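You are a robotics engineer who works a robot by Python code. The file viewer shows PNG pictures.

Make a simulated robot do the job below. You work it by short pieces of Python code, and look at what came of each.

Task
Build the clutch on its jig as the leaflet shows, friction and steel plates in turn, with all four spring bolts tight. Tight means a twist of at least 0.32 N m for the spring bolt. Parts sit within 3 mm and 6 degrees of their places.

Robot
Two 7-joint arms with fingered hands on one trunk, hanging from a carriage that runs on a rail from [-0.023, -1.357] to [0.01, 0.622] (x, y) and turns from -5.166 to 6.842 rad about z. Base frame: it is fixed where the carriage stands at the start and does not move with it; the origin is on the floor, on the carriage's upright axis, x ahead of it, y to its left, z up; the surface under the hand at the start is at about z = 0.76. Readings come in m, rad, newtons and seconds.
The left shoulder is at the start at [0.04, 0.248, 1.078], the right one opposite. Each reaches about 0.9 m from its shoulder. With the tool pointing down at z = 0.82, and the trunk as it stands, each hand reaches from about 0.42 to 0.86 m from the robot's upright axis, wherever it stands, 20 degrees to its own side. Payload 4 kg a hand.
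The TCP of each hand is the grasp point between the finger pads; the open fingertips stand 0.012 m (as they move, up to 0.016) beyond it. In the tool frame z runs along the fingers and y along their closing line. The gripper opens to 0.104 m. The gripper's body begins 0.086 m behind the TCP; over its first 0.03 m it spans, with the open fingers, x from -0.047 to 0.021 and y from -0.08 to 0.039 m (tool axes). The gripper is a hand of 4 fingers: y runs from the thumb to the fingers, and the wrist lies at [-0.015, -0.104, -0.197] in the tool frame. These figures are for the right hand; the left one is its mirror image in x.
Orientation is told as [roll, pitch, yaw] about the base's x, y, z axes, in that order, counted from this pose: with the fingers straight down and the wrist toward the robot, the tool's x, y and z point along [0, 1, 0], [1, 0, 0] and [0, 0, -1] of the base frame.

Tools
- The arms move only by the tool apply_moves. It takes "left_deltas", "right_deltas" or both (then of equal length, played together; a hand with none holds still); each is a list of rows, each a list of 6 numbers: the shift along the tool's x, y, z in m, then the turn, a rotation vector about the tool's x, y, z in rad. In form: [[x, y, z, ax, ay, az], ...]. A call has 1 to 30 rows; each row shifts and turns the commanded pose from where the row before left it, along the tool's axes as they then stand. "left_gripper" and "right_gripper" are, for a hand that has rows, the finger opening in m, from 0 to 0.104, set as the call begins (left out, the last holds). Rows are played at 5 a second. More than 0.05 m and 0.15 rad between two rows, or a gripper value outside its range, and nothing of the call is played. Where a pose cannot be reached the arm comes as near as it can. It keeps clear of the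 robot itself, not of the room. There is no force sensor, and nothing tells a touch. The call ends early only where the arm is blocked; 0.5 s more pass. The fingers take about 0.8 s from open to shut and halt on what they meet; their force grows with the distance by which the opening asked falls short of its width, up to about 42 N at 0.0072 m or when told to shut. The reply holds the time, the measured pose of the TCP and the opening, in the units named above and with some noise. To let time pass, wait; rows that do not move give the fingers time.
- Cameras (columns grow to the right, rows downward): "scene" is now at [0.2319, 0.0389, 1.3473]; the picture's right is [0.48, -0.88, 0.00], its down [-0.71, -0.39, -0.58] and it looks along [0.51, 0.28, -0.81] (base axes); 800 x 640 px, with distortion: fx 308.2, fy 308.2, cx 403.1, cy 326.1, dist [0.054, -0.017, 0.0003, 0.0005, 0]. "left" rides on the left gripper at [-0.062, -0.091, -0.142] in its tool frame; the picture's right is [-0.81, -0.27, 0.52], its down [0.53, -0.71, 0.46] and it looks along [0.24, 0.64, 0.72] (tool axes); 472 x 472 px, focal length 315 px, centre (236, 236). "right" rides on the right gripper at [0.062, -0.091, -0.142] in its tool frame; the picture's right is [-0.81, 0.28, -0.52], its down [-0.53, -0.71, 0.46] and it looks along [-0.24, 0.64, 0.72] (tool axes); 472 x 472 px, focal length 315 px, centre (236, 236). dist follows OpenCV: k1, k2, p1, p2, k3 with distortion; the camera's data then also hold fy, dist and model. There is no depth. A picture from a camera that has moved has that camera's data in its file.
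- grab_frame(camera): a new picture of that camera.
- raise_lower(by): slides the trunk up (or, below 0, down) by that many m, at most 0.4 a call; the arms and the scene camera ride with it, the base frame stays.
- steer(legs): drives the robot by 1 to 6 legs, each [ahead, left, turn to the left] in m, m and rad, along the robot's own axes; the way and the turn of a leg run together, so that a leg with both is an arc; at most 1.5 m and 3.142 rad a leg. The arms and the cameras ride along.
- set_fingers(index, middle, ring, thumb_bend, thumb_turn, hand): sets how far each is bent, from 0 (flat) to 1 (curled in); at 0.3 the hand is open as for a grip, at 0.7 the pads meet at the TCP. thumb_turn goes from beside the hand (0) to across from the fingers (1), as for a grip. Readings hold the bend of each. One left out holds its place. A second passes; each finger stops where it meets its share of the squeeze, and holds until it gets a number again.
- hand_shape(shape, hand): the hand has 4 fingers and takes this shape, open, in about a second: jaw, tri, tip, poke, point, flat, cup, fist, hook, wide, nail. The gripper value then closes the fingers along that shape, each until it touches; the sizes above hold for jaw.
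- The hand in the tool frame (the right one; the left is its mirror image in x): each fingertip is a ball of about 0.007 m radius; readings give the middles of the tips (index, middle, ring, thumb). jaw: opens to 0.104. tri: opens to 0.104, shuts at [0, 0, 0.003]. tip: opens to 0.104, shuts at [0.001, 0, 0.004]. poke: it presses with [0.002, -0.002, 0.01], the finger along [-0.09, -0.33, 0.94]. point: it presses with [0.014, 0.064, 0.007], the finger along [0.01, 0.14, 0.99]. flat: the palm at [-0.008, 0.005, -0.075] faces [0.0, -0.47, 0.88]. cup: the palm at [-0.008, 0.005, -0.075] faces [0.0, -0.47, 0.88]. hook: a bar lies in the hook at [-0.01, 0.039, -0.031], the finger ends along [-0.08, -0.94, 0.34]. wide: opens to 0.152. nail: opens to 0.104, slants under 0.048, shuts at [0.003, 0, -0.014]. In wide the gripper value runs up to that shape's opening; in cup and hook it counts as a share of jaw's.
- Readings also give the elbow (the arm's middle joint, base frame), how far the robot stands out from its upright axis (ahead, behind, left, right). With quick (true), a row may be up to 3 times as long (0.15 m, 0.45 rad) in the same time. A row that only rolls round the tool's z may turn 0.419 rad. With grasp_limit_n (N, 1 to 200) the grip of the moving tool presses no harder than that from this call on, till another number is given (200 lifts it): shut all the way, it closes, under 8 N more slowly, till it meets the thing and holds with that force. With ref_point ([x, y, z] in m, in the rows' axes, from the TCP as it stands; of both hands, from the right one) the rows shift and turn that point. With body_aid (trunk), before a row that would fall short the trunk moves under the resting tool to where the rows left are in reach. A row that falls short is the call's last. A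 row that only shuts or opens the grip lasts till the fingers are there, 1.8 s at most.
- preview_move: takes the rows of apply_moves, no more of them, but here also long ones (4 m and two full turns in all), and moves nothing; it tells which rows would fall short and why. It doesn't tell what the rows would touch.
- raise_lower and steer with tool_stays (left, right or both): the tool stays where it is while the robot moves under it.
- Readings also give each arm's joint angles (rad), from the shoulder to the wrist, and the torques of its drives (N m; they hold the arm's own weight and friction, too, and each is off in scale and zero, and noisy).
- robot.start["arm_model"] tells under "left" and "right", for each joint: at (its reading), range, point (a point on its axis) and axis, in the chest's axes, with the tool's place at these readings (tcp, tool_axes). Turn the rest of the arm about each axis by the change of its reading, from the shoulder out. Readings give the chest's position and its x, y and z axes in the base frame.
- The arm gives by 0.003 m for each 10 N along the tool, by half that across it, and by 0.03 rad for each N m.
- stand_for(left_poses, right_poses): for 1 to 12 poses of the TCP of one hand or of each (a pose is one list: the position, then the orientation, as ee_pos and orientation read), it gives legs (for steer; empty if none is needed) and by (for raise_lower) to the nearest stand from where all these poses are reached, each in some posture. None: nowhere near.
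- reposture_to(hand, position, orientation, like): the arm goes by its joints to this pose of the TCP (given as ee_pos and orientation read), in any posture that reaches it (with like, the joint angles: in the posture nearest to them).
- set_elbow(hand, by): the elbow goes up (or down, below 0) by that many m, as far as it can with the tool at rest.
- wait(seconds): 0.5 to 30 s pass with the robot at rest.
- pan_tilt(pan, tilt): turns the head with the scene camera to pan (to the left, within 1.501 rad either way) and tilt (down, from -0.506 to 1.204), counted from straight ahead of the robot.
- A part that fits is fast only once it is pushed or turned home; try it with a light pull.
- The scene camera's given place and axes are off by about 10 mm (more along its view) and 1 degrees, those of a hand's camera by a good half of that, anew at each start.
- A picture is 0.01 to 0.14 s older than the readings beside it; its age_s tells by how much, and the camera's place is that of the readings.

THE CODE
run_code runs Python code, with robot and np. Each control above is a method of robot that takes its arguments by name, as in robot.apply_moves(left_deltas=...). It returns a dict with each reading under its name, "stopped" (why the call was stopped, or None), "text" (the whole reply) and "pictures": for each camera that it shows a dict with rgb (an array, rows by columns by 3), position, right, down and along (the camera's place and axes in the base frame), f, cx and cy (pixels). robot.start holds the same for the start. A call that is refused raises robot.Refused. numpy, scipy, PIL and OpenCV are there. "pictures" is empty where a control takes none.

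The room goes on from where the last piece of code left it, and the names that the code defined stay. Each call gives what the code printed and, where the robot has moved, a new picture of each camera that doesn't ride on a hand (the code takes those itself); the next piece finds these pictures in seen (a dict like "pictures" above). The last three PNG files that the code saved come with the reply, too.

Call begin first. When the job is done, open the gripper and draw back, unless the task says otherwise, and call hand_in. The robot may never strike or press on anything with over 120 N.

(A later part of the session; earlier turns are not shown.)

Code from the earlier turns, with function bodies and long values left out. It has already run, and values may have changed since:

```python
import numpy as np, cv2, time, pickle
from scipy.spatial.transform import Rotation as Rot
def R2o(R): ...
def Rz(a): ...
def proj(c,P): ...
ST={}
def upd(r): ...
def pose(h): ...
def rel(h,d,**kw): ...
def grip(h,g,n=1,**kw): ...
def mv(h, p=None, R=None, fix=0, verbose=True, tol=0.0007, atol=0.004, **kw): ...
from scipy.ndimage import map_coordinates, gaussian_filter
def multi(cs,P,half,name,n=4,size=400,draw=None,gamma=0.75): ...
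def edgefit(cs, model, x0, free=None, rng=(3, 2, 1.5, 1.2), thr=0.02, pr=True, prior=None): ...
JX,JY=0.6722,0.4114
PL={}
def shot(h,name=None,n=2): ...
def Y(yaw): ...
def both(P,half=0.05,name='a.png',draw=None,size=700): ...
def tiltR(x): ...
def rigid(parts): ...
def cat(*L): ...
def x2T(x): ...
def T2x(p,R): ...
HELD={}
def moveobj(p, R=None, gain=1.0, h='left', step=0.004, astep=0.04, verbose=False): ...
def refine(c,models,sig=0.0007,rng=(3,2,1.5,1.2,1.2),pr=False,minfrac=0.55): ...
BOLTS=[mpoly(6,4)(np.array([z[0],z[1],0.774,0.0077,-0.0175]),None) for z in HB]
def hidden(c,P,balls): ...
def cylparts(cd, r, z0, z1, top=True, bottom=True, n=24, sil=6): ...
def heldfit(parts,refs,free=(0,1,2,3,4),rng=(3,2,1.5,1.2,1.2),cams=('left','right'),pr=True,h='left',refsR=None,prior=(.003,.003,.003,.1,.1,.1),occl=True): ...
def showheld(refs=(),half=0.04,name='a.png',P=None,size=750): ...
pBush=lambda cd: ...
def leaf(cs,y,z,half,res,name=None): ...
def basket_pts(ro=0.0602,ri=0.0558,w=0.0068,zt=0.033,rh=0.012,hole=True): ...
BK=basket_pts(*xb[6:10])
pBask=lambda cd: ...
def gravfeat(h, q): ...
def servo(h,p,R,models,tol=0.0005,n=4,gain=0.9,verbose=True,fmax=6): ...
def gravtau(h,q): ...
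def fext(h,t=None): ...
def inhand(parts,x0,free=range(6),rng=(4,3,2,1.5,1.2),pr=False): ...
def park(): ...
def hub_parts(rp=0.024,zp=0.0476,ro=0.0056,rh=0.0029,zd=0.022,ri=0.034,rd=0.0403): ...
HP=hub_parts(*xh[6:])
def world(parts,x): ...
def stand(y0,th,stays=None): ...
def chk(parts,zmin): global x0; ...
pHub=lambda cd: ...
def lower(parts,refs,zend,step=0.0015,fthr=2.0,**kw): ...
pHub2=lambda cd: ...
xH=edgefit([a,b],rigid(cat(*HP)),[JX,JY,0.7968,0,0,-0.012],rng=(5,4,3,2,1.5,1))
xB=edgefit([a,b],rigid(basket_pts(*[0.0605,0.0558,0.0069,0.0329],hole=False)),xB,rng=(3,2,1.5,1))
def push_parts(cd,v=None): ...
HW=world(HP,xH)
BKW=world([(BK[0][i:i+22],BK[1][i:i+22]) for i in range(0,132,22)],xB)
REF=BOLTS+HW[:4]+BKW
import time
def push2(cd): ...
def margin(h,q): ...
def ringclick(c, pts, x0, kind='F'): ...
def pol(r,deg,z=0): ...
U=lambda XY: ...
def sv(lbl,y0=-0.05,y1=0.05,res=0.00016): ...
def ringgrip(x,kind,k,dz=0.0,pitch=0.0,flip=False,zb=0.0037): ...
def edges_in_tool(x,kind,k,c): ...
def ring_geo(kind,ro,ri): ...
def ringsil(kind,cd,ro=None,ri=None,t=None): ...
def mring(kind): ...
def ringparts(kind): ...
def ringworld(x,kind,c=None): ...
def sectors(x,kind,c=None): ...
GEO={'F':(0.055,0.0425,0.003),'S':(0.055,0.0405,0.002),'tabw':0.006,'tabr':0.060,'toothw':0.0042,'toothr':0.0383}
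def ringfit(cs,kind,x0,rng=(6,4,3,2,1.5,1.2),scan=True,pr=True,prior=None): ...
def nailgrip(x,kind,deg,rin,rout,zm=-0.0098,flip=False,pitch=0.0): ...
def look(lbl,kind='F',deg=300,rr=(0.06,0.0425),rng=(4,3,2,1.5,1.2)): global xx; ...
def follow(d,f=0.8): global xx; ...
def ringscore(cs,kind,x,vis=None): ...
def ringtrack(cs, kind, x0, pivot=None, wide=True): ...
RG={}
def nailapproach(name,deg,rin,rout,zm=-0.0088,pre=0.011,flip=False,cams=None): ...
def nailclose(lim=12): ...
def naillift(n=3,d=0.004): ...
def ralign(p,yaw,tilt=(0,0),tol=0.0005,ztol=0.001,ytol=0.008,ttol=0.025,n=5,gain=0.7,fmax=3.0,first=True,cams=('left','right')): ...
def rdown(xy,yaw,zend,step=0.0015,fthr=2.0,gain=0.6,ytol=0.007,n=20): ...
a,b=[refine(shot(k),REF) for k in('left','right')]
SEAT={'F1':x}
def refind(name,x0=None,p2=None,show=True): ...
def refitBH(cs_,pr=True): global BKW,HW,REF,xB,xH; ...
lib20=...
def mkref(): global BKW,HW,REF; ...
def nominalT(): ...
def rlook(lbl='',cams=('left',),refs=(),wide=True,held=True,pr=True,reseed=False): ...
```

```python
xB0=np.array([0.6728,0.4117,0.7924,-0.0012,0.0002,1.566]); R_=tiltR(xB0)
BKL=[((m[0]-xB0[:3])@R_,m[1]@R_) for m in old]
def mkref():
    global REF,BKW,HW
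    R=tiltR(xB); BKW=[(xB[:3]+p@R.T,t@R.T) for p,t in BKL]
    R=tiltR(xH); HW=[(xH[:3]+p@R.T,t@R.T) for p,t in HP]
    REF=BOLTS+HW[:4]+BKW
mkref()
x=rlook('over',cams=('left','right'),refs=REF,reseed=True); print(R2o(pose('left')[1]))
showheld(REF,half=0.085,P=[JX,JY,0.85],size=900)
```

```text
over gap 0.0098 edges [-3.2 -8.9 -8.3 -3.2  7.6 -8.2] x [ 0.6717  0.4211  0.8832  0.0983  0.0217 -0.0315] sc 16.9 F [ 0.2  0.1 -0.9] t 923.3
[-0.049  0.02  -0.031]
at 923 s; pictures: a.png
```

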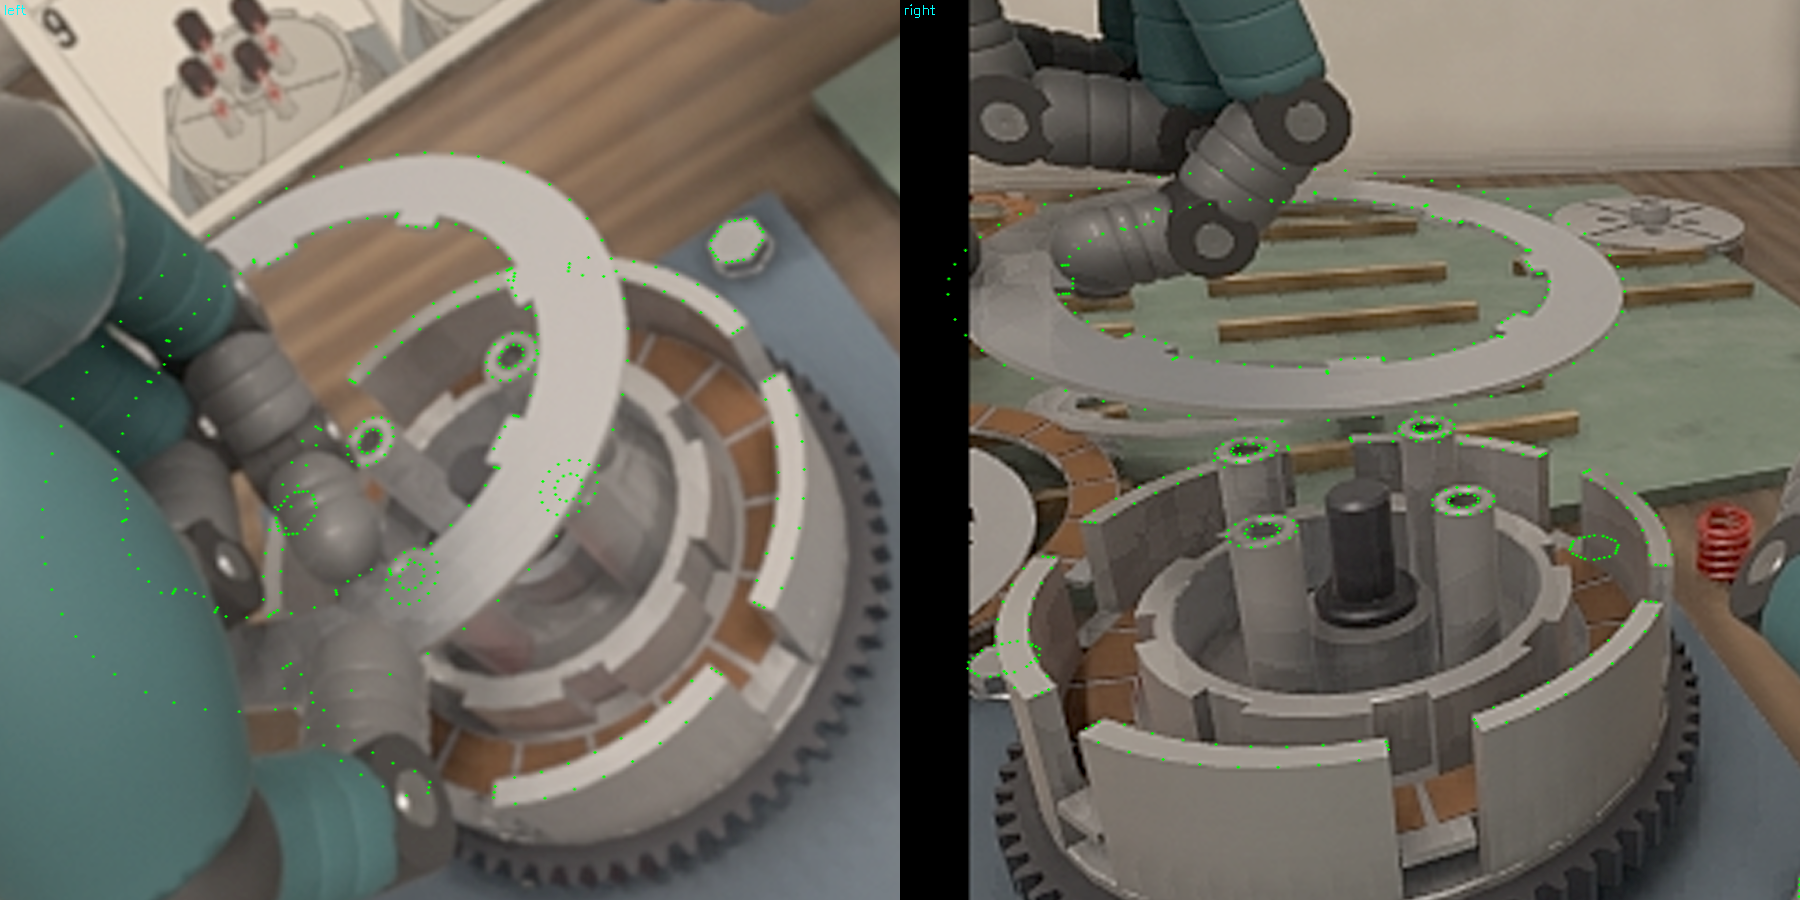

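```python
HX,HY,HYAW=xH[0],xH[1],xH[5]
print(ralign([HX,HY,0.858],HYAW,tilt=(0.01,0.04),tol=0.0015,ztol=0.003,ytol=0.02,n=2,first=False))
print(ralign([HX,HY,0.839],HYAW,tilt=(0.01,0.04),tol=0.0008,ztol=0.002,ytol=0.012,n=3,first=False))
showheld(REF,half=0.075,P=[JX,JY,0.83],size=950)
```

```text
al gap 0.0098 edges [-3.3 -9.1 -8.3 -3.2  7.4 -8. ] x [ 0.6705  0.4136  0.8562 -0.0107  0.0554 -0.0292] sc 17.5 F [ 0.  -0.3 -0.6] t 924.8
al gap 0.0098 edges [-3.1 -9.  -8.3 -3.1  7.5 -8. ] x [ 0.6729  0.4129  0.8552  0.0108  0.0417 -0.033 ] sc 17.4 F [-0.4 -0.2 -0.2] t 925.5
False
al gap 0.0098 edges [-2.9 -8.9 -8.2 -3.   7.6 -7.9] x [ 0.6724  0.4097  0.8374  0.011   0.0431 -0.0367] sc 19.5 F [-0.5  0.1 -0.5] t 926.6
al gap 0.0098 edges [-2.9 -8.9 -8.3 -2.9  7.6 -8. ] x [ 0.6719  0.4115  0.8389  0.0094  0.0443 -0.0372] sc 18.7 F [ 1.1 -0.4 -1.5] t 927.3
True
at 927 s; pictures: scene, a.png
```

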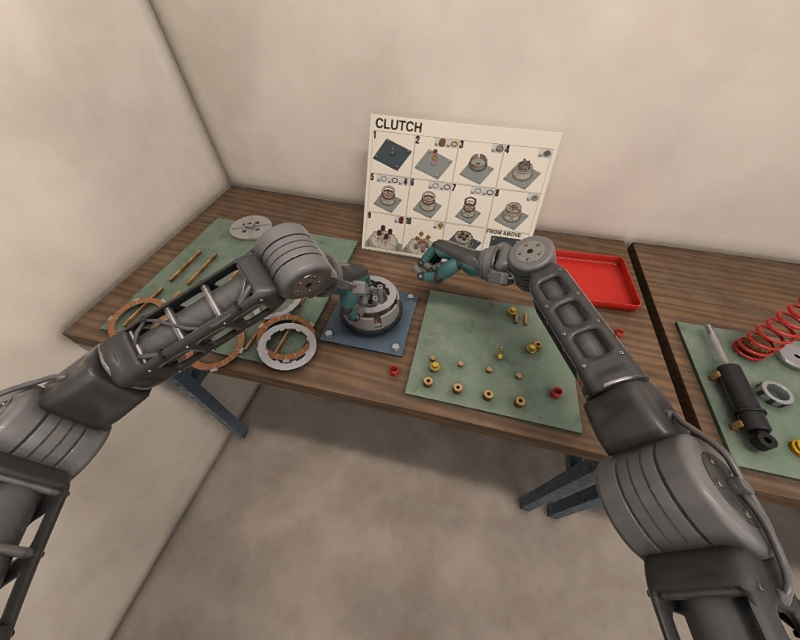

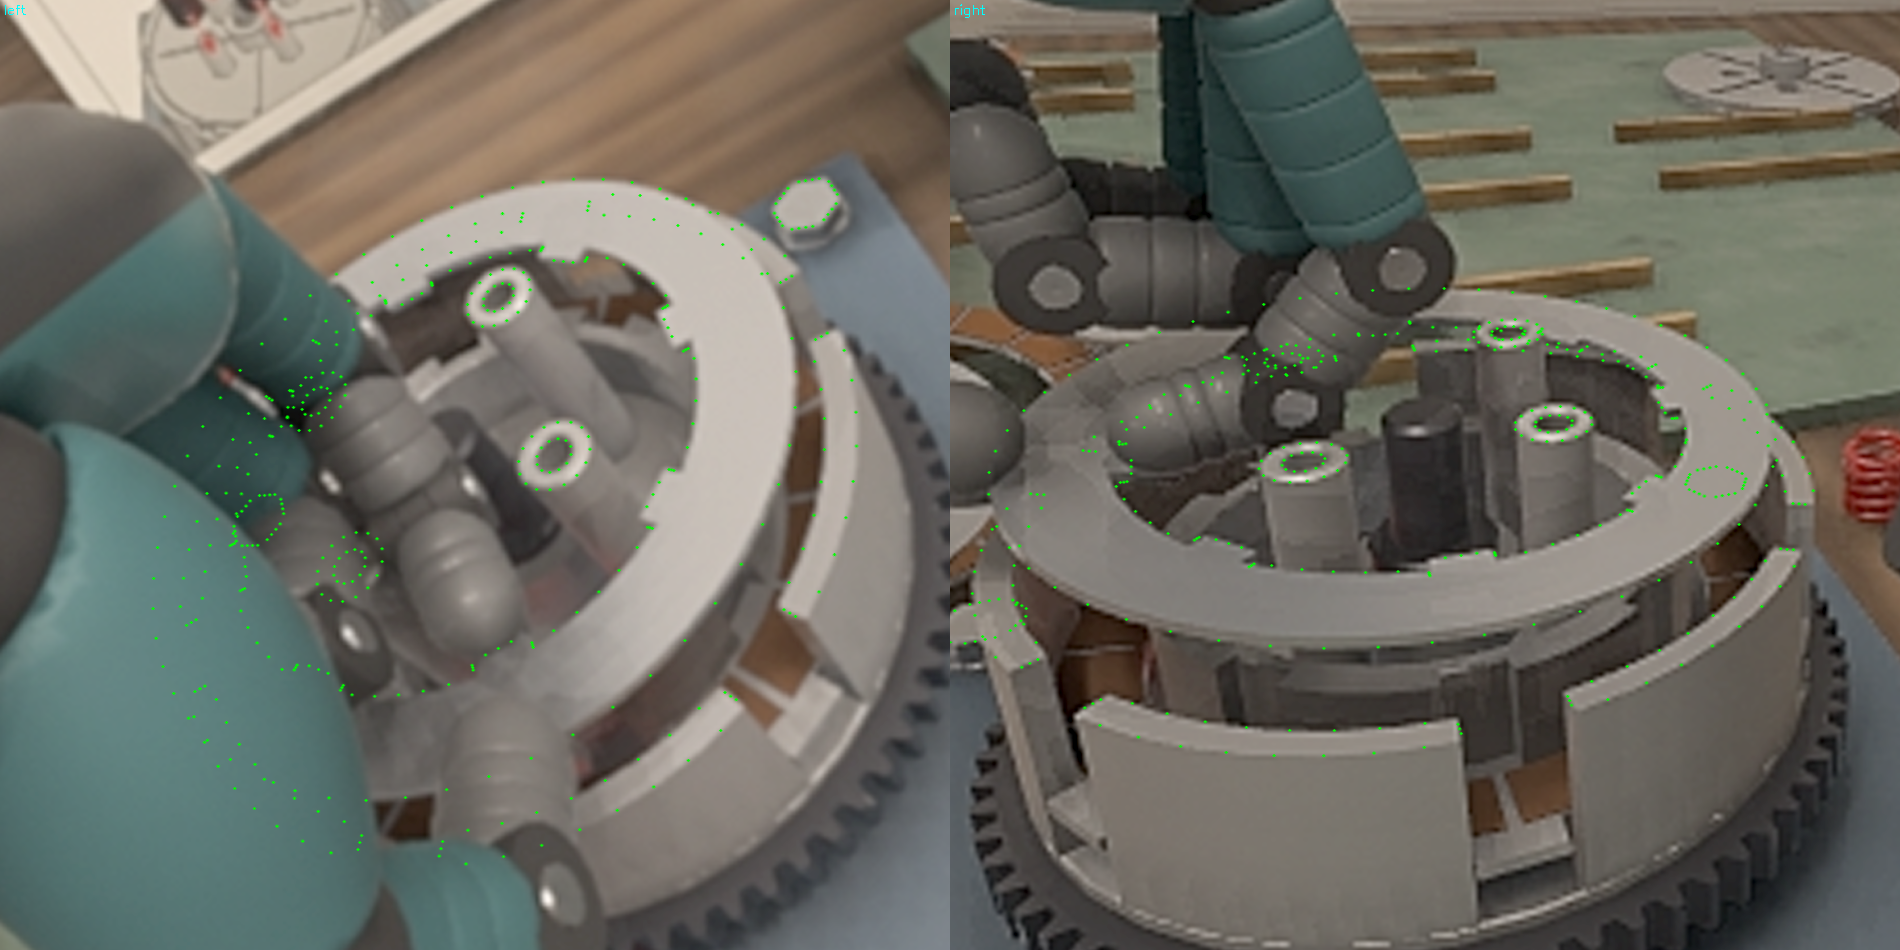

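```python
print(rdown([HX+0.0002,HY],HYAW,0.8275))
showheld(REF,half=0.075,P=[JX,JY,0.83],size=950)
```

```text
dn gap 0.0098 edges [-2.9 -8.9 -8.2 -3.   7.6 -8. ] x [ 0.6718  0.4116  0.838   0.0097  0.0427 -0.036 ] sc 19.2 F [-0.   0.  -0.8] t 927.7
dn gap 0.0098 edges [-2.9 -9.1 -8.4 -3.   7.4 -8.1] x [ 0.6717  0.4116  0.8367  0.0085  0.0456 -0.0345] sc 19.0 F [-0.5 -0.  -0.3] t 928.1
dn gap 0.0098 edges [-3.2 -9.1 -8.3 -3.2  7.4 -8. ] x [ 0.6725  0.4118  0.8355  0.0125  0.046  -0.0299] sc 18.8 F [-0.5  0.2  0.1] t 928.5
dn gap 0.0098 edges [-3.1 -9.  -8.2 -3.1  7.5 -7.9] x [ 0.6735  0.4118  0.8338  0.0106  0.0434 -0.0315] sc 19.4 F [ 0.3 -0.5 -0.3] t 929.2
dn gap 0.0097 edges [-3.2 -9.  -8.2 -3.2  7.5 -7.9] x [ 0.672   0.4114  0.8336  0.0098  0.0453 -0.0303] sc 18.9 F [ 0.3 -0.4 -0.4] t 929.7
dn gap 0.01 edges [-3.1 -8.7 -9.  -3.1  7.8 -7.8] x [ 0.6725  0.4108  0.8306  0.0082  0.101  -0.0367] sc 18.5 F [-0.4  0.6  2.6] t 930.2
force
at 930 s; pictures: scene, a.png
```

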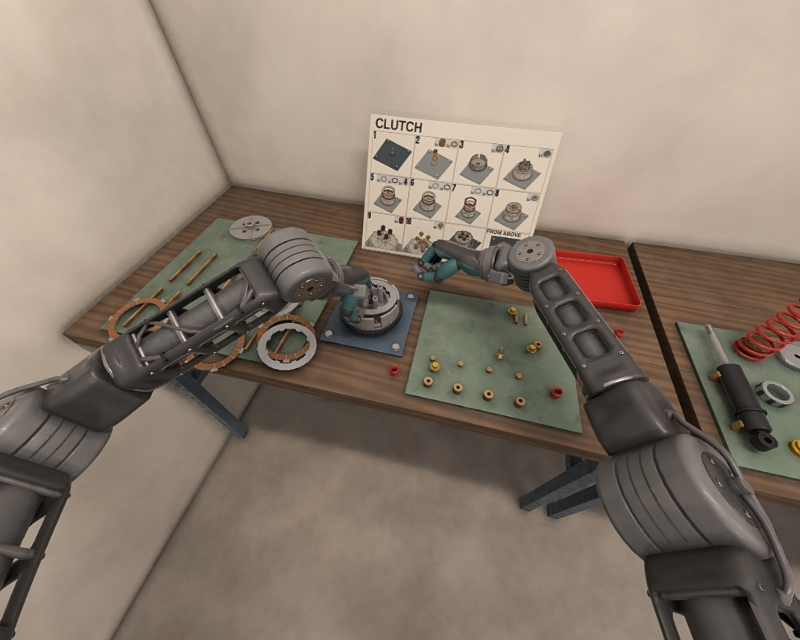

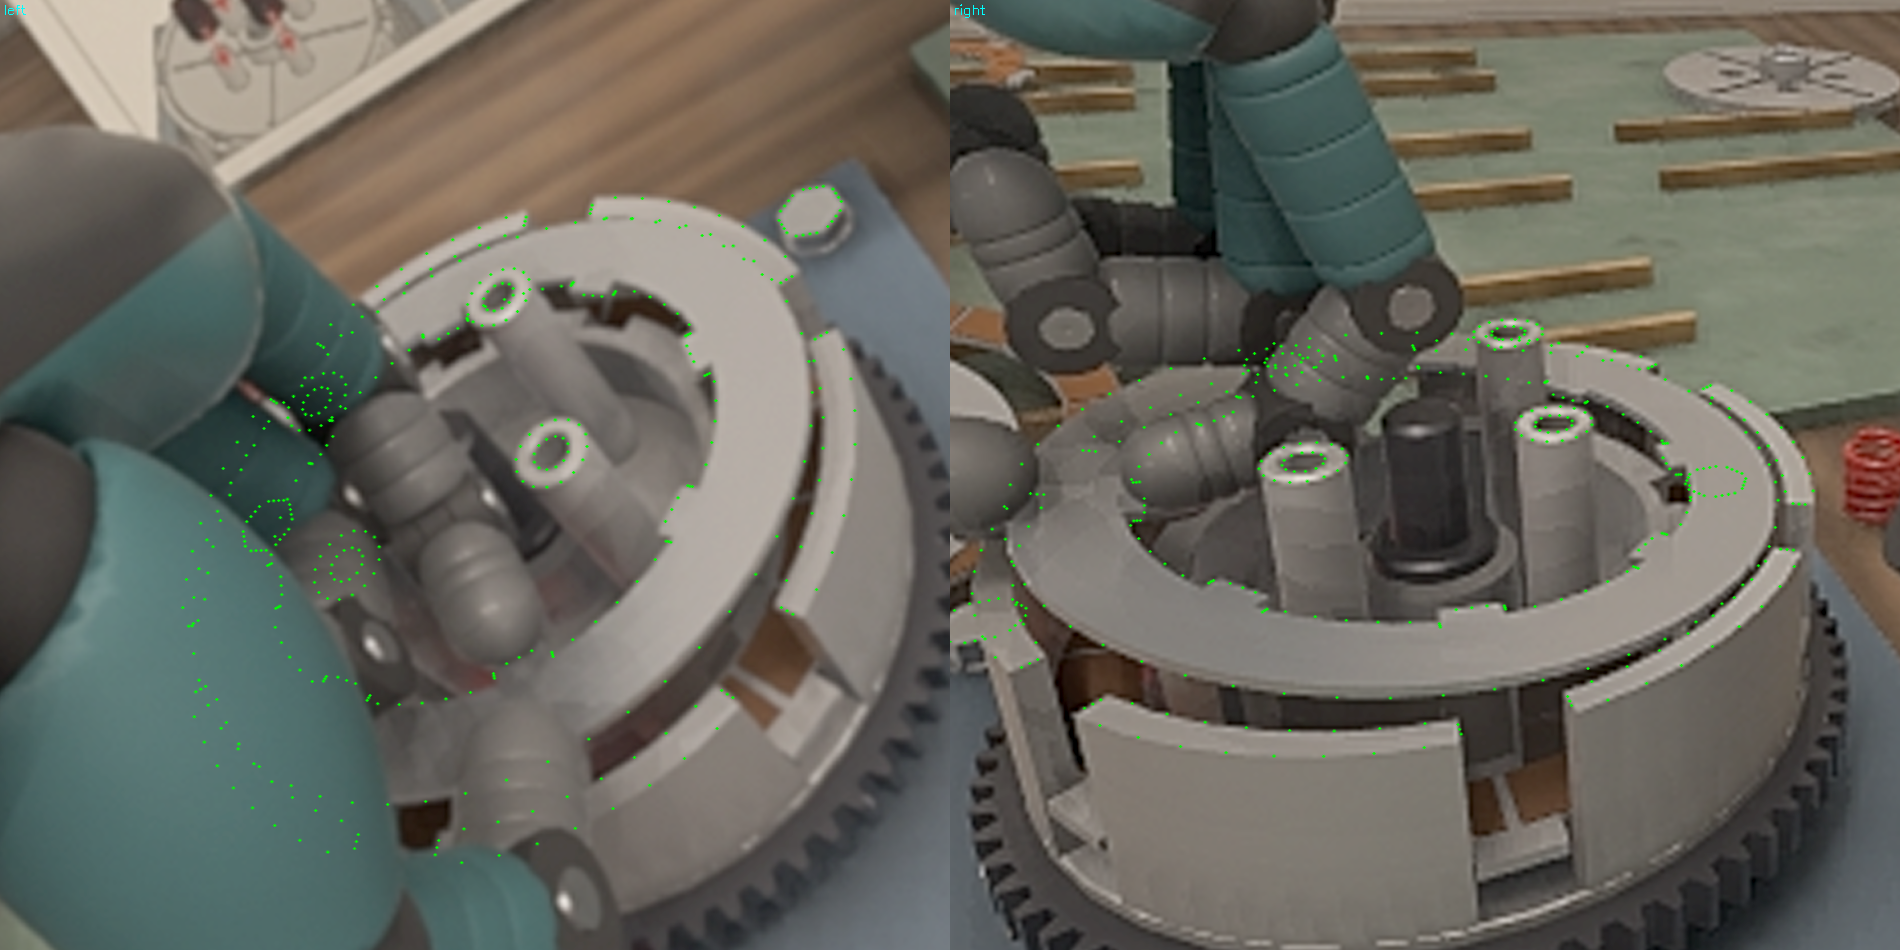

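```python
for i in range(4):
    x=HELD['x']; e=np.array([HX+0.0001,HY])-x[:2]
    if np.linalg.norm(e)<0.00035 and abs(x[5]-HYAW)<0.01: break
    y=x.copy()
    if abs(x[5]-HYAW)>0.008: y[5]=HYAW
    moveobj([*(x[:2]+0.7*e),x[2]+(0.0005 if fext('left')[2]>1.5 else 0)],tiltR(y)); rlook('c',cams=('left','right'),refs=REF)
grip('left',0.021,n=2,verbose=False); print(fext('left'),ST['left_finger_gap'])
a,b=both([JX,JY,0.82],half=0.075,size=950)
```

```text
c gap 0.01 edges [-3.1 -8.6 -9.  -3.1  7.8 -7.8] x [ 0.6726  0.4109  0.8306  0.0076  0.0989 -0.0371] sc 18.6 F [-1.   0.4  2.6] t 930.4
c gap 0.01 edges [-3.1 -8.8 -9.1 -3.   7.7 -7.8] x [ 0.672   0.412   0.8309  0.0086  0.1    -0.0329] sc 18.7 F [ 0.8 -0.6 -0.7] t 930.9
c gap 0.01 edges [-3.1 -8.8 -9.  -3.   7.7 -7.7] x [ 0.6712  0.4119  0.831   0.0098  0.1    -0.0325] sc 19.2 F [ 0.4 -0.4 -0.3] t 931.5
c gap 0.01 edges [-3.  -8.8 -9.  -2.9  7.7 -7.8] x [ 0.6712  0.4119  0.8311  0.0103  0.1001 -0.0339] sc 19.1 F [ 0.6 -0.3 -0.5] t 931.8
[ 0.008  -0.0437  0.149 ] 0.0216
at 933 s; pictures: scene, a.png
```

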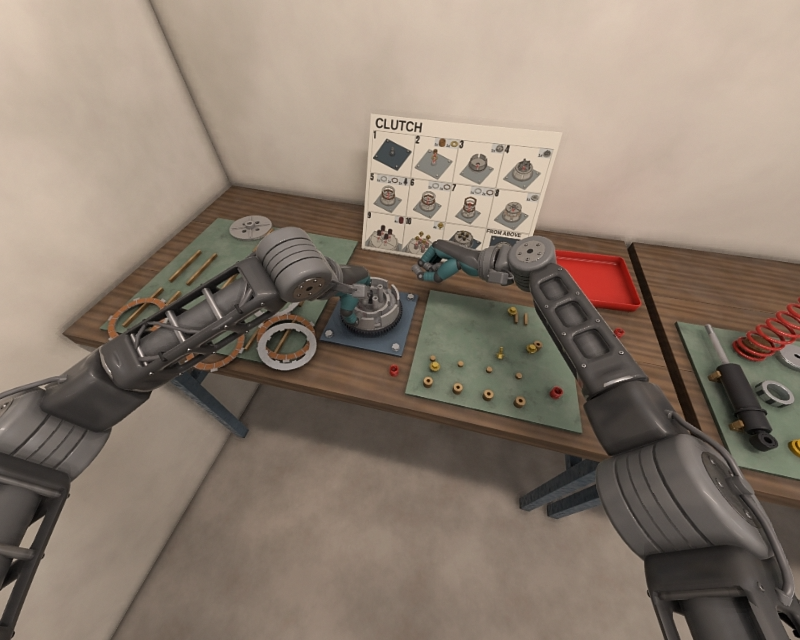

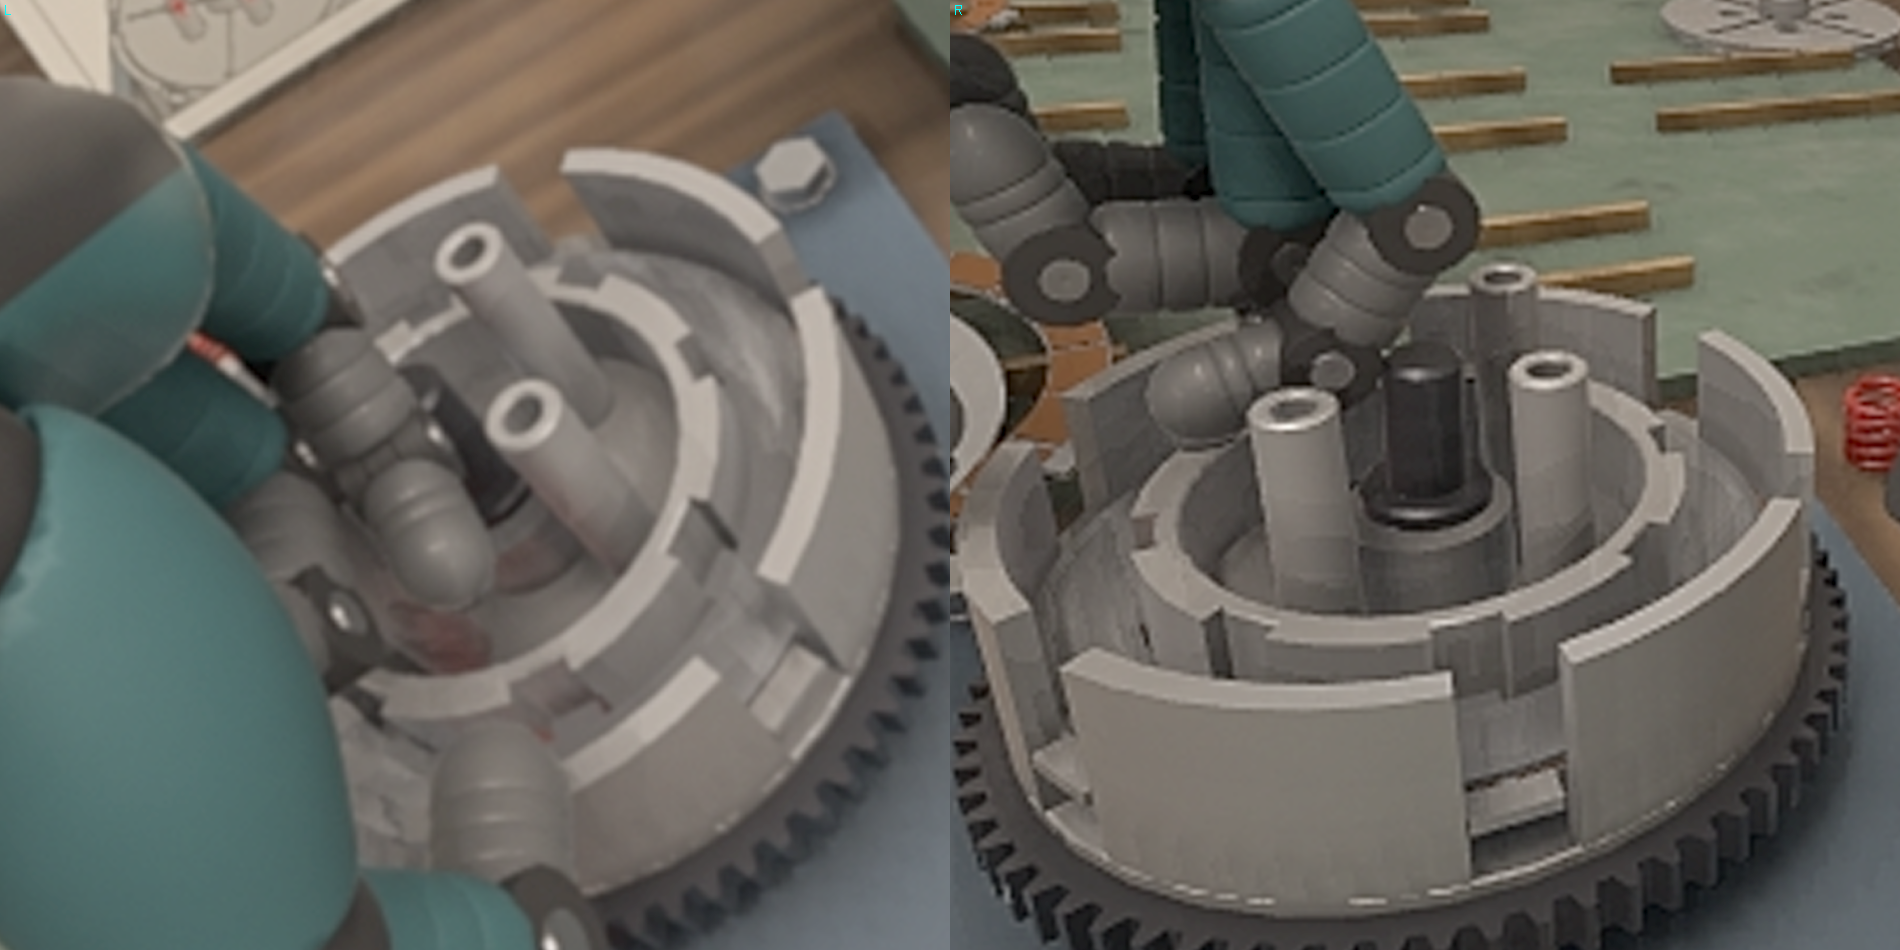

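```python
lib21='''
def leave(kind,zexp,key):
    rel('left',[0,0,0.006],step=0.003,verbose=False)
    rel('left',[0,0,0.04],step=0.012,verbose=False)
    a,b=[refine(shot(k),BOLTS) for k in('left','right')]
    refitBH([a,b]); mkref(); a,b=[refine(c,REF) for c in (a,b)]
    x0=[xB[0],xB[1],zexp,0,0,xB[5]] if kind=='F' else [xH[0],xH[1],zexp,0,0,xH[5]]
    x=edgefit([a,b],mring(kind),x0,free=range(6),rng=(2,1.5,1.2)); SEAT[key]=x
    multi([('L',a),('R',b)],[JX,JY,0.812],0.07,'b.png',n=2,size=900,draw=[ringworld(x,kind,b)[0]])
def survey(name):
    x0=PL[name]
    mv('left',[x0[0]-0.06,x0[1]-0.0,0.875],Y(0.25),verbose=False); a1=shot('left')
    mv('left',[x0[0]-0.055,x0[1]+0.035,0.85],Y(-0.5),verbose=False); a2=shot('left')
    PL[name]=ringfit([a1,a2],name[0],x0,rng=(4,3,2,1.5)); return [a1,a2]
'''
open('lib21.py','w').write(lib21);exec(lib21)
leave('S',0.8062,'S1')
mv('left',[0.60,0.55,0.90],Y(0),verbose=False)
vs=survey('F1')
x=nailapproach('F1',90,0.0425,0.0551,cams=vs,zm=-0.0092)
showheld(half=0.07,size=900)
```

```text
fit [ 0.6728  0.4115  0.7924 -0.0012  0.0002  1.5601] n 266 med 0.18
fit [ 0.6721  0.4113  0.7976  0.0008 -0.0012 -0.038 ] n 388 med 0.25
fit [ 0.672   0.4116  0.8055 -0.0054  0.0136 -0.0484] n 168 med 0.52
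fit [ 0.529   0.6935  0.7721  0.0015 -0.1557  1.5078] n 280 med 0.27
fit [ 0.529   0.6936  0.7717  0.0023 -0.161   1.5095] n 527 med 0.35
[0.4832 0.6988 0.7542] [ 0.0123 -0.1605 -0.0622]
  servo err mm [ 0.3 -0.3  8.4] mrad [-2.  3.  0.] F [-1.3 -0.3  1. ]
  servo err mm [-1.  -0.6  3.5] mrad [-2.  2.  1.] F [-0.5 -0.   0.4]
  servo err mm [-0.6 -0.3  1.7] mrad [-3.  3.  0.] F [-1.1 -0.2  1.2]
  servo err mm [-0.4 -0.3  1.5] mrad [-3.  3.  0.] F [ 0.9 -0.1 -0.9]
  servo err mm [-0.1  0.9  0.8] mrad [-2.  2.  1.] F [-0.8  0.2  1. ]
open gap 0.024 edges [ -3.7  -8.6 -10.3  -3.6   4.  -10.2] x [ 0.5262  0.6932  0.7726  0.001  -0.1506  1.5151] sc 8.0 F [-0.8  0.2  1. ] t 945.3
at 945 s; pictures: scene, b.png, a.png
```

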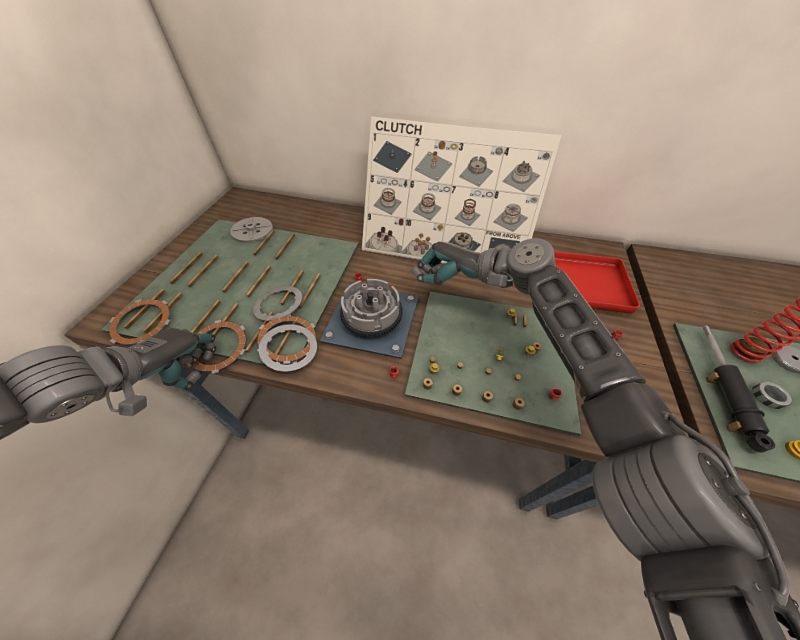

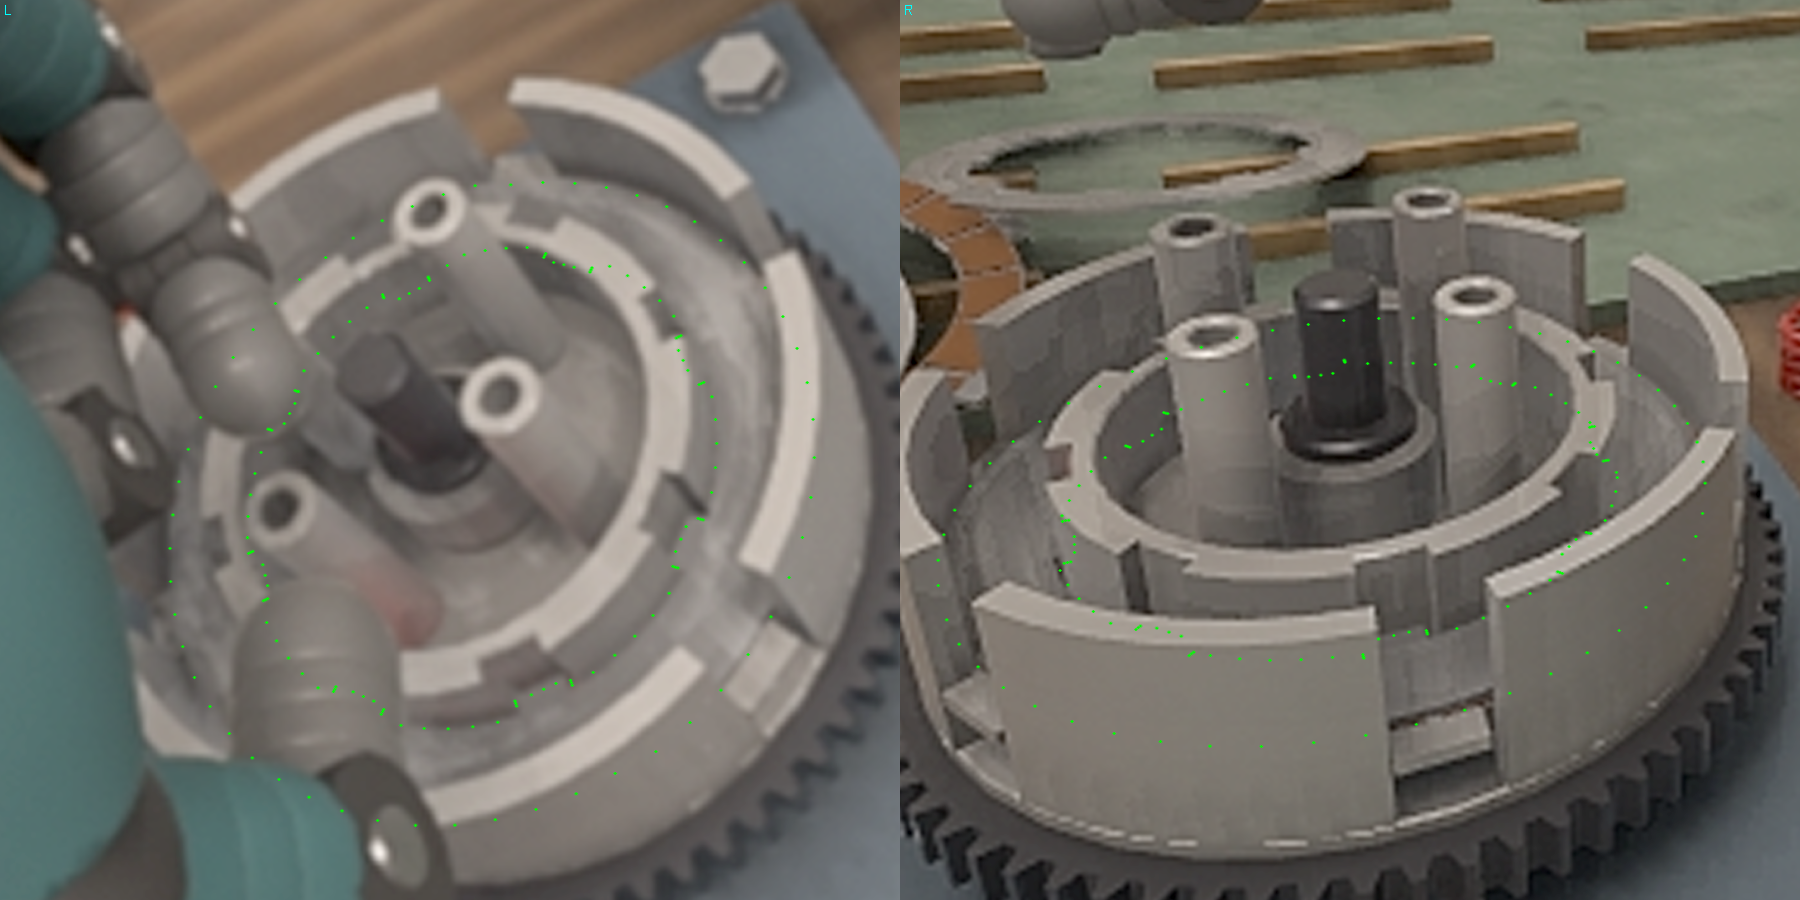

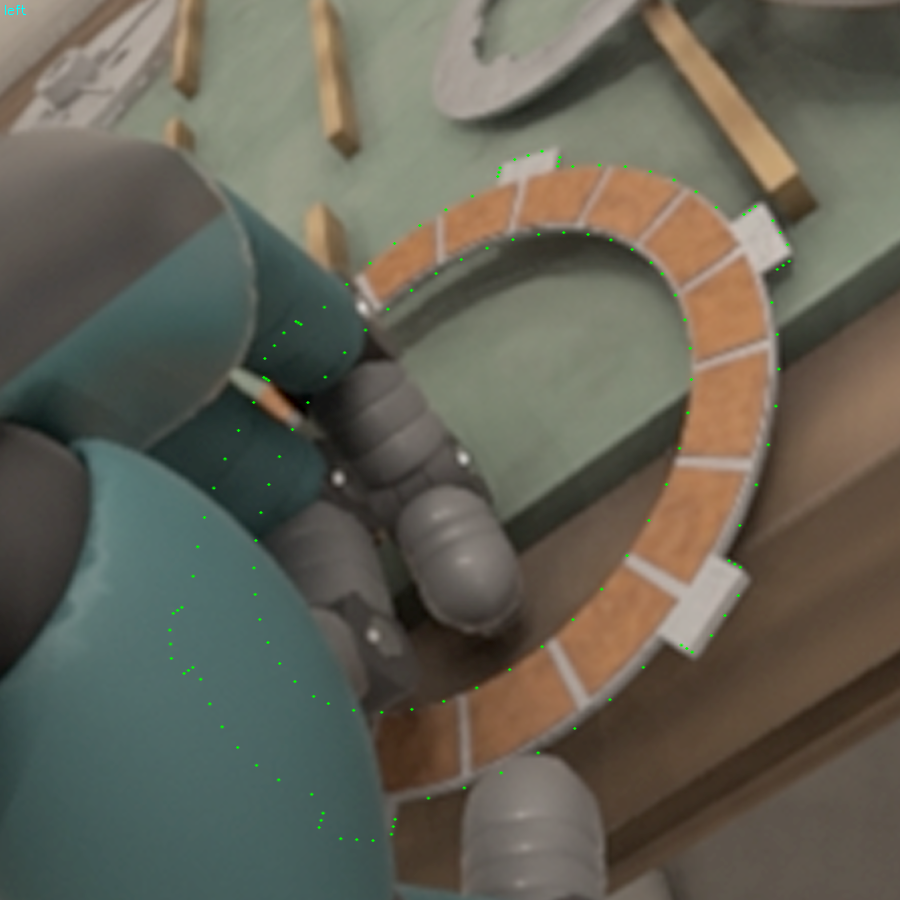

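```python
x=nailclose(12)
grip('left',0.0,n=3,verbose=False,grasp_limit_n=200); rlook('lim 200',reseed=True)
if abs(RG['E'][:,2]+8.3).max()<2.5 and ST['left_finger_gap']>0.003:
    for i in range(3):
        rel('left',[0.001,0,0.004],verbose=False); rlook('up')
    rel('left',[0.012,0,0.008],verbose=False,step=0.005); rlook('up')
    upd(robot.wait(seconds=1.0)); rlook('wait')
showheld(half=0.07,size=900)
```

```text
0.0151 gap 0.0145 edges [ -3.6  -8.6 -10.6  -3.6   4.  -10.4] x [ 0.5261  0.6931  0.7726 -0.0015 -0.1475  1.5131] sc 7.7 F [ 0.4 -0.3 -0.4] t 946.8
0.0101 gap 0.0111 edges [ -3.7  -6.2 -10.6  -3.6   6.4 -10.4] x [ 0.5286  0.6932  0.7727 -0.0054 -0.141   1.5174] sc 7.9 F [ 0.3  0.  -0.2] t 947.9
0.0061 gap 0.0086 edges [-3.8 -5.6 -9.4 -3.4  7.  -9.6] x [ 0.5291  0.6944  0.7732 -0.0084 -0.1694  1.5427] sc 7.7 F [-0.3 -0.3  0.4] t 949.0
0.0021 gap 0.007 edges [-4.1 -5.7 -8.8 -3.5  6.9 -9.2] x [ 0.5288  0.6949  0.7735 -0.0087 -0.188   1.5594] sc 8.2 F [ 0.  -0.2 -0.3] t 949.7
shut gap 0.0061 edges [ -5.5 -10.3 -14.   -5.3   2.3 -14. ] x [ 0.5237  0.6923  0.7763 -0.0157 -0.1586  1.5277] sc 5.4 F [-0.5 -0.2  0.4] t 950.3
lim 200 gap 0.0044 edges [-2.5 -3.  -4.2 -3.   9.5 -5.7] x [ 0.5309  0.6914  0.7739 -0.0268 -0.2684  1.4659] sc 6.0 F [ 0.3 -0.3 -0.2] t 951.4
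at 951 s; pictures: scene, a.png
```

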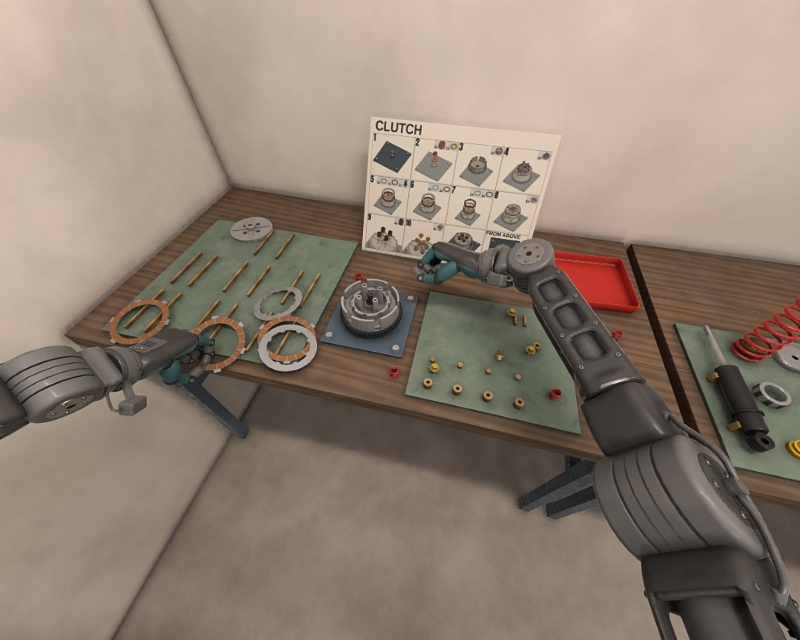

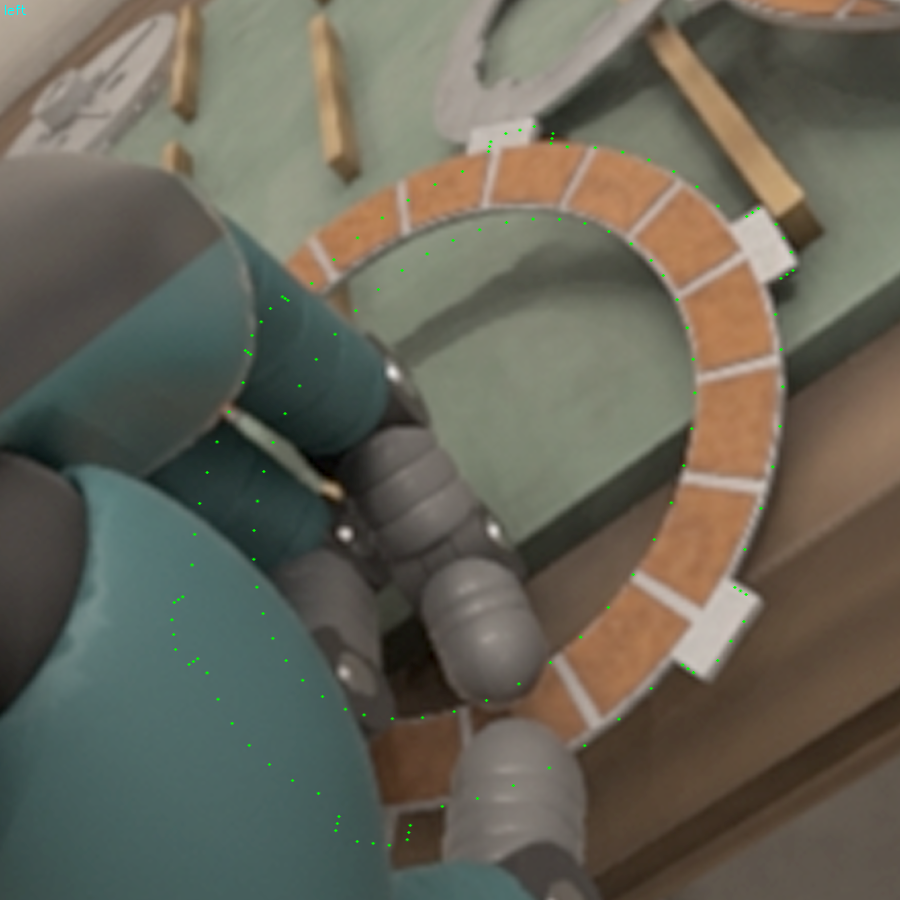

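```python
lib22='''
def gradimg(c,s):
    k='_gr%.1f'%s
    if k not in c:
        g=np.sqrt(c['rgb'].astype(float)/255); gx=gaussian_filter(g,(s,s,0),order=(0,1,0)); gy=gaussian_filter(g,(s,s,0),order=(1,0,0))
        c[k]=((gx*gx).sum(2),(gx*gy).sum(2),(gy*gy).sum(2))
    return c[k]
def circscore(cs_,kind,P,Rs,s=1.5):
    a=np.linspace(0,2*np.pi,48,endpoint=False); u=np.stack([np.cos(a),np.sin(a),0*a],1); t=np.stack([-np.sin(a),np.cos(a),0*a],1)
    L=np.vstack([u*GEO[kind][0],u*GEO[kind][1]])-[0,0,0.0008]; T=np.vstack([t,t]); tot=0
    W=P[:,None]+np.einsum('nij,kj->nki',Rs,L); TW=np.einsum('nij,kj->nki',Rs,T)
    for c in cs_:
        uv=proj(c,W.reshape(-1,3)); d=proj(c,(W+TW*1e-4).reshape(-1,3))-uv; d/=np.linalg.norm(d,axis=1,keepdims=True)
        k=(uv.min(1)>1)&(uv.max(1)<470); ij=np.clip(np.round(uv).astype(int),0,471); A,B,C_=[g[ij[:,1],ij[:,0]] for g in gradimg(c,s)]
        gn=np.sqrt(np.maximum(A*d[:,1]**2-2*B*d[:,0]*d[:,1]+C_*d[:,0]**2,0)); gt=np.sqrt(np.maximum(A*d[:,0]**2+2*B*d[:,0]*d[:,1]+C_*d[:,1]**2,0))
        tot=tot+(np.clip(gn-1.5*gt,0,0.035/s*1.5)*k).reshape(len(P),-1).sum(1)
    return tot
def globaltrack(cs_,kind,pt,Rt,x0):
    pn,Rn=nominalT(); pv=np.array([-0.003,0,-0.008])
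    g=np.stack(np.meshgrid(np.arange(-0.3,0.31,0.03),np.arange(-0.3,0.31,0.04),np.arange(-0.36,0.37,0.03),indexing='ij'),-1).reshape(-1,3)
    Q=Rot.from_rotvec(g).as_matrix(); P=pt+(pv+Q@(pn-pv))@Rt.T; Rs=Rt@Q@Rn
    s=circscore(cs_,kind,P,Rs,2.0); out=[]; taken=[]
    for i in np.argsort(-s)[:400]:
        if any(np.abs(g[i]-g[j]).max()<0.065 for j in taken): continue
        taken.append(i); y=T2x(P[i],Rs[i]); y[5]=x0[5]+(y[5]-x0[5]+np.pi)%(2*np.pi)-np.pi
        y=ringfit(cs_,kind,y,rng=(3,2),pr=False,prior=[.0015]*3+[.05]*3); out.append((ringscore(cs_,kind,y),y))
        if len(taken)>=4: break
    sc,y=max(out,key=lambda t:t[0]); return y,sc
def rlook(lbl='',cams=('left',),refs=(),wide=True,held=True,pr=True,reseed=False):
    kind=RG['kind']; cs_=[refine(shot(k),refs) if refs else shot(k) for k in cams]; pt,Rt=cs_[0]['tool']
    x0=T2x(pt+Rt@HELD['T'][0],Rt@HELD['T'][1]) if held else HELD['x']; pv=pt+Rt@np.array([-0.003,0,-0.008])
    x,sc=ringtrack(cs_,kind,x0,pv,wide)
    def edg(x):
        p,R=x2T(x); return np.round([Rt.T@(p+R@pol(r,RG['deg'],-0.0008)-pt)*1000 for r in RG['rr']],1)
    E=edg(x); last=RG.get('sc%d'%len(cams),0)
    if held and RG.get('shut') and (reseed or sc<0.85*last or abs(E[:,2].mean()+8.2)>1.7 or abs(E[:,1].mean())>2):
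        y,s2=globaltrack(cs_,kind,pt,Rt,x0)
        if s2>sc: x,sc=y,s2; E=edg(x); lbl+='*'
    RG['sc%d'%len(cams)]=sc
    p,R=x2T(x); HELD['T']=(Rt.T@(p-pt),Rt.T@R); HELD['cs']=cs_; HELD['x']=x; RG['E']=E
    for c in cs_: c['pts']=ringsil(kind,R.T@(c['position']-p))
    if pr: print(lbl,'gap',ST['left_finger_gap'],'edges',E.ravel(),'x',np.round(x,4),'sc %.1f'%sc,'F',np.round(fext('left'),1),'t',ST['time_s'])
    return x
def nailclose(lim=200):
    w=RG['rr'][0]-RG['rr'][1]; RG['shut']=False
    for g,l in ((w+0.0025,5),(w-0.0025,5),(w-0.0065,5),(max(0,w-0.0105),7),(0,12)):
        grip('left',g,n=2,verbose=False,grasp_limit_n=l); RG['shut']=g<w-0.005; rlook('%.4f'%g,wide=RG['shut'])
    grip('left',0.0,n=3,verbose=False,grasp_limit_n=lim); return rlook('shut',reseed=True)
'''
open('lib22.py','w').write(lib22);exec(lib22)
RG['shut']=True; t0=time.time(); x=rlook('g',reseed=True); print(time.time()-t0,ST['left_fingertips'])
showheld(half=0.07,size=900)
```

```text
g gap 0.0044 edges [-3.5 -4.9 -7.3 -3.7  7.5 -9. ] x [ 0.5282  0.6916  0.7781  0.0442 -0.3017  1.4969] sc 7.7 F [ 0.3 -0.3 -0.2] t 951.4
8.843799829483032 [[-0.004, 0.0101, -0.0137], [0.0081, -0.0037, -0.0556], [0.0255, -0.0066, -0.0635], [-0.0038, -0.0093, -0.0157]]
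at 951 s; pictures: a.png
```

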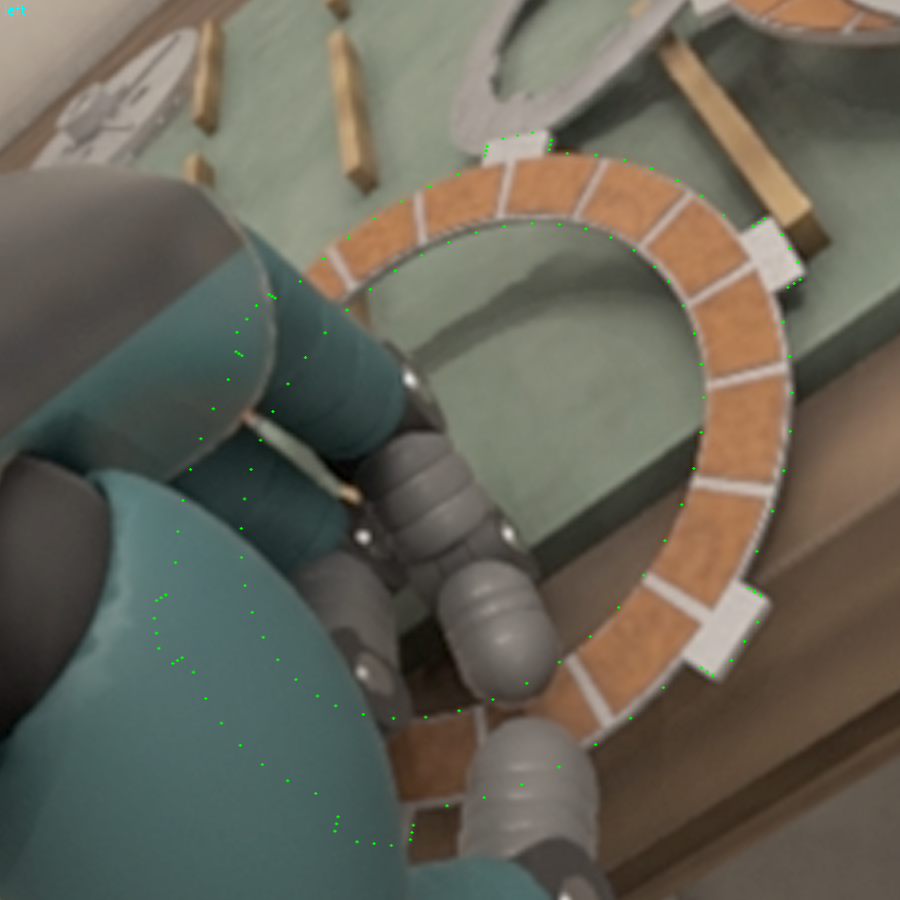

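```python
for i in range(2):
    rel('left',[0.002,0,0.005],verbose=False); rlook('up')
rel('left',[0.02,0,0.010],verbose=False,step=0.005); rlook('up')
upd(robot.wait(seconds=1.0)); rlook('wait')
showheld(half=0.07,size=900)
```

```text
up gap 0.0036 edges [-3.9 -5.2 -7.3 -3.9  7.2 -9.4] x [ 0.5308  0.6933  0.7839  0.0975 -0.3291  1.5321] sc 7.5 F [-0.9 -0.3  0.2] t 952.1
up gap 0.0025 edges [ -4.2  -5.7  -7.8  -4.1   6.7 -10. ] x [ 0.5328  0.6932  0.7888  0.1124 -0.3346  1.538 ] sc 7.9 F [ 1.1  0.  -0.8] t 952.8
up gap 0.0012 edges [-4.  -5.  -7.6 -3.9  7.4 -9.7] x [ 0.5521  0.6937  0.7986  0.1213 -0.328   1.544 ] sc 7.5 F [ 0.  -0.  -0.5] t 954.3
wait gap 0.0011 edges [-4.  -5.  -7.5 -3.9  7.5 -9.6] x [ 0.5523  0.6936  0.7984  0.1212 -0.3281  1.5438] sc 7.6 F [-0.1 -0.1 -0.2] t 955.3
at 955 s; pictures: scene, a.png
```

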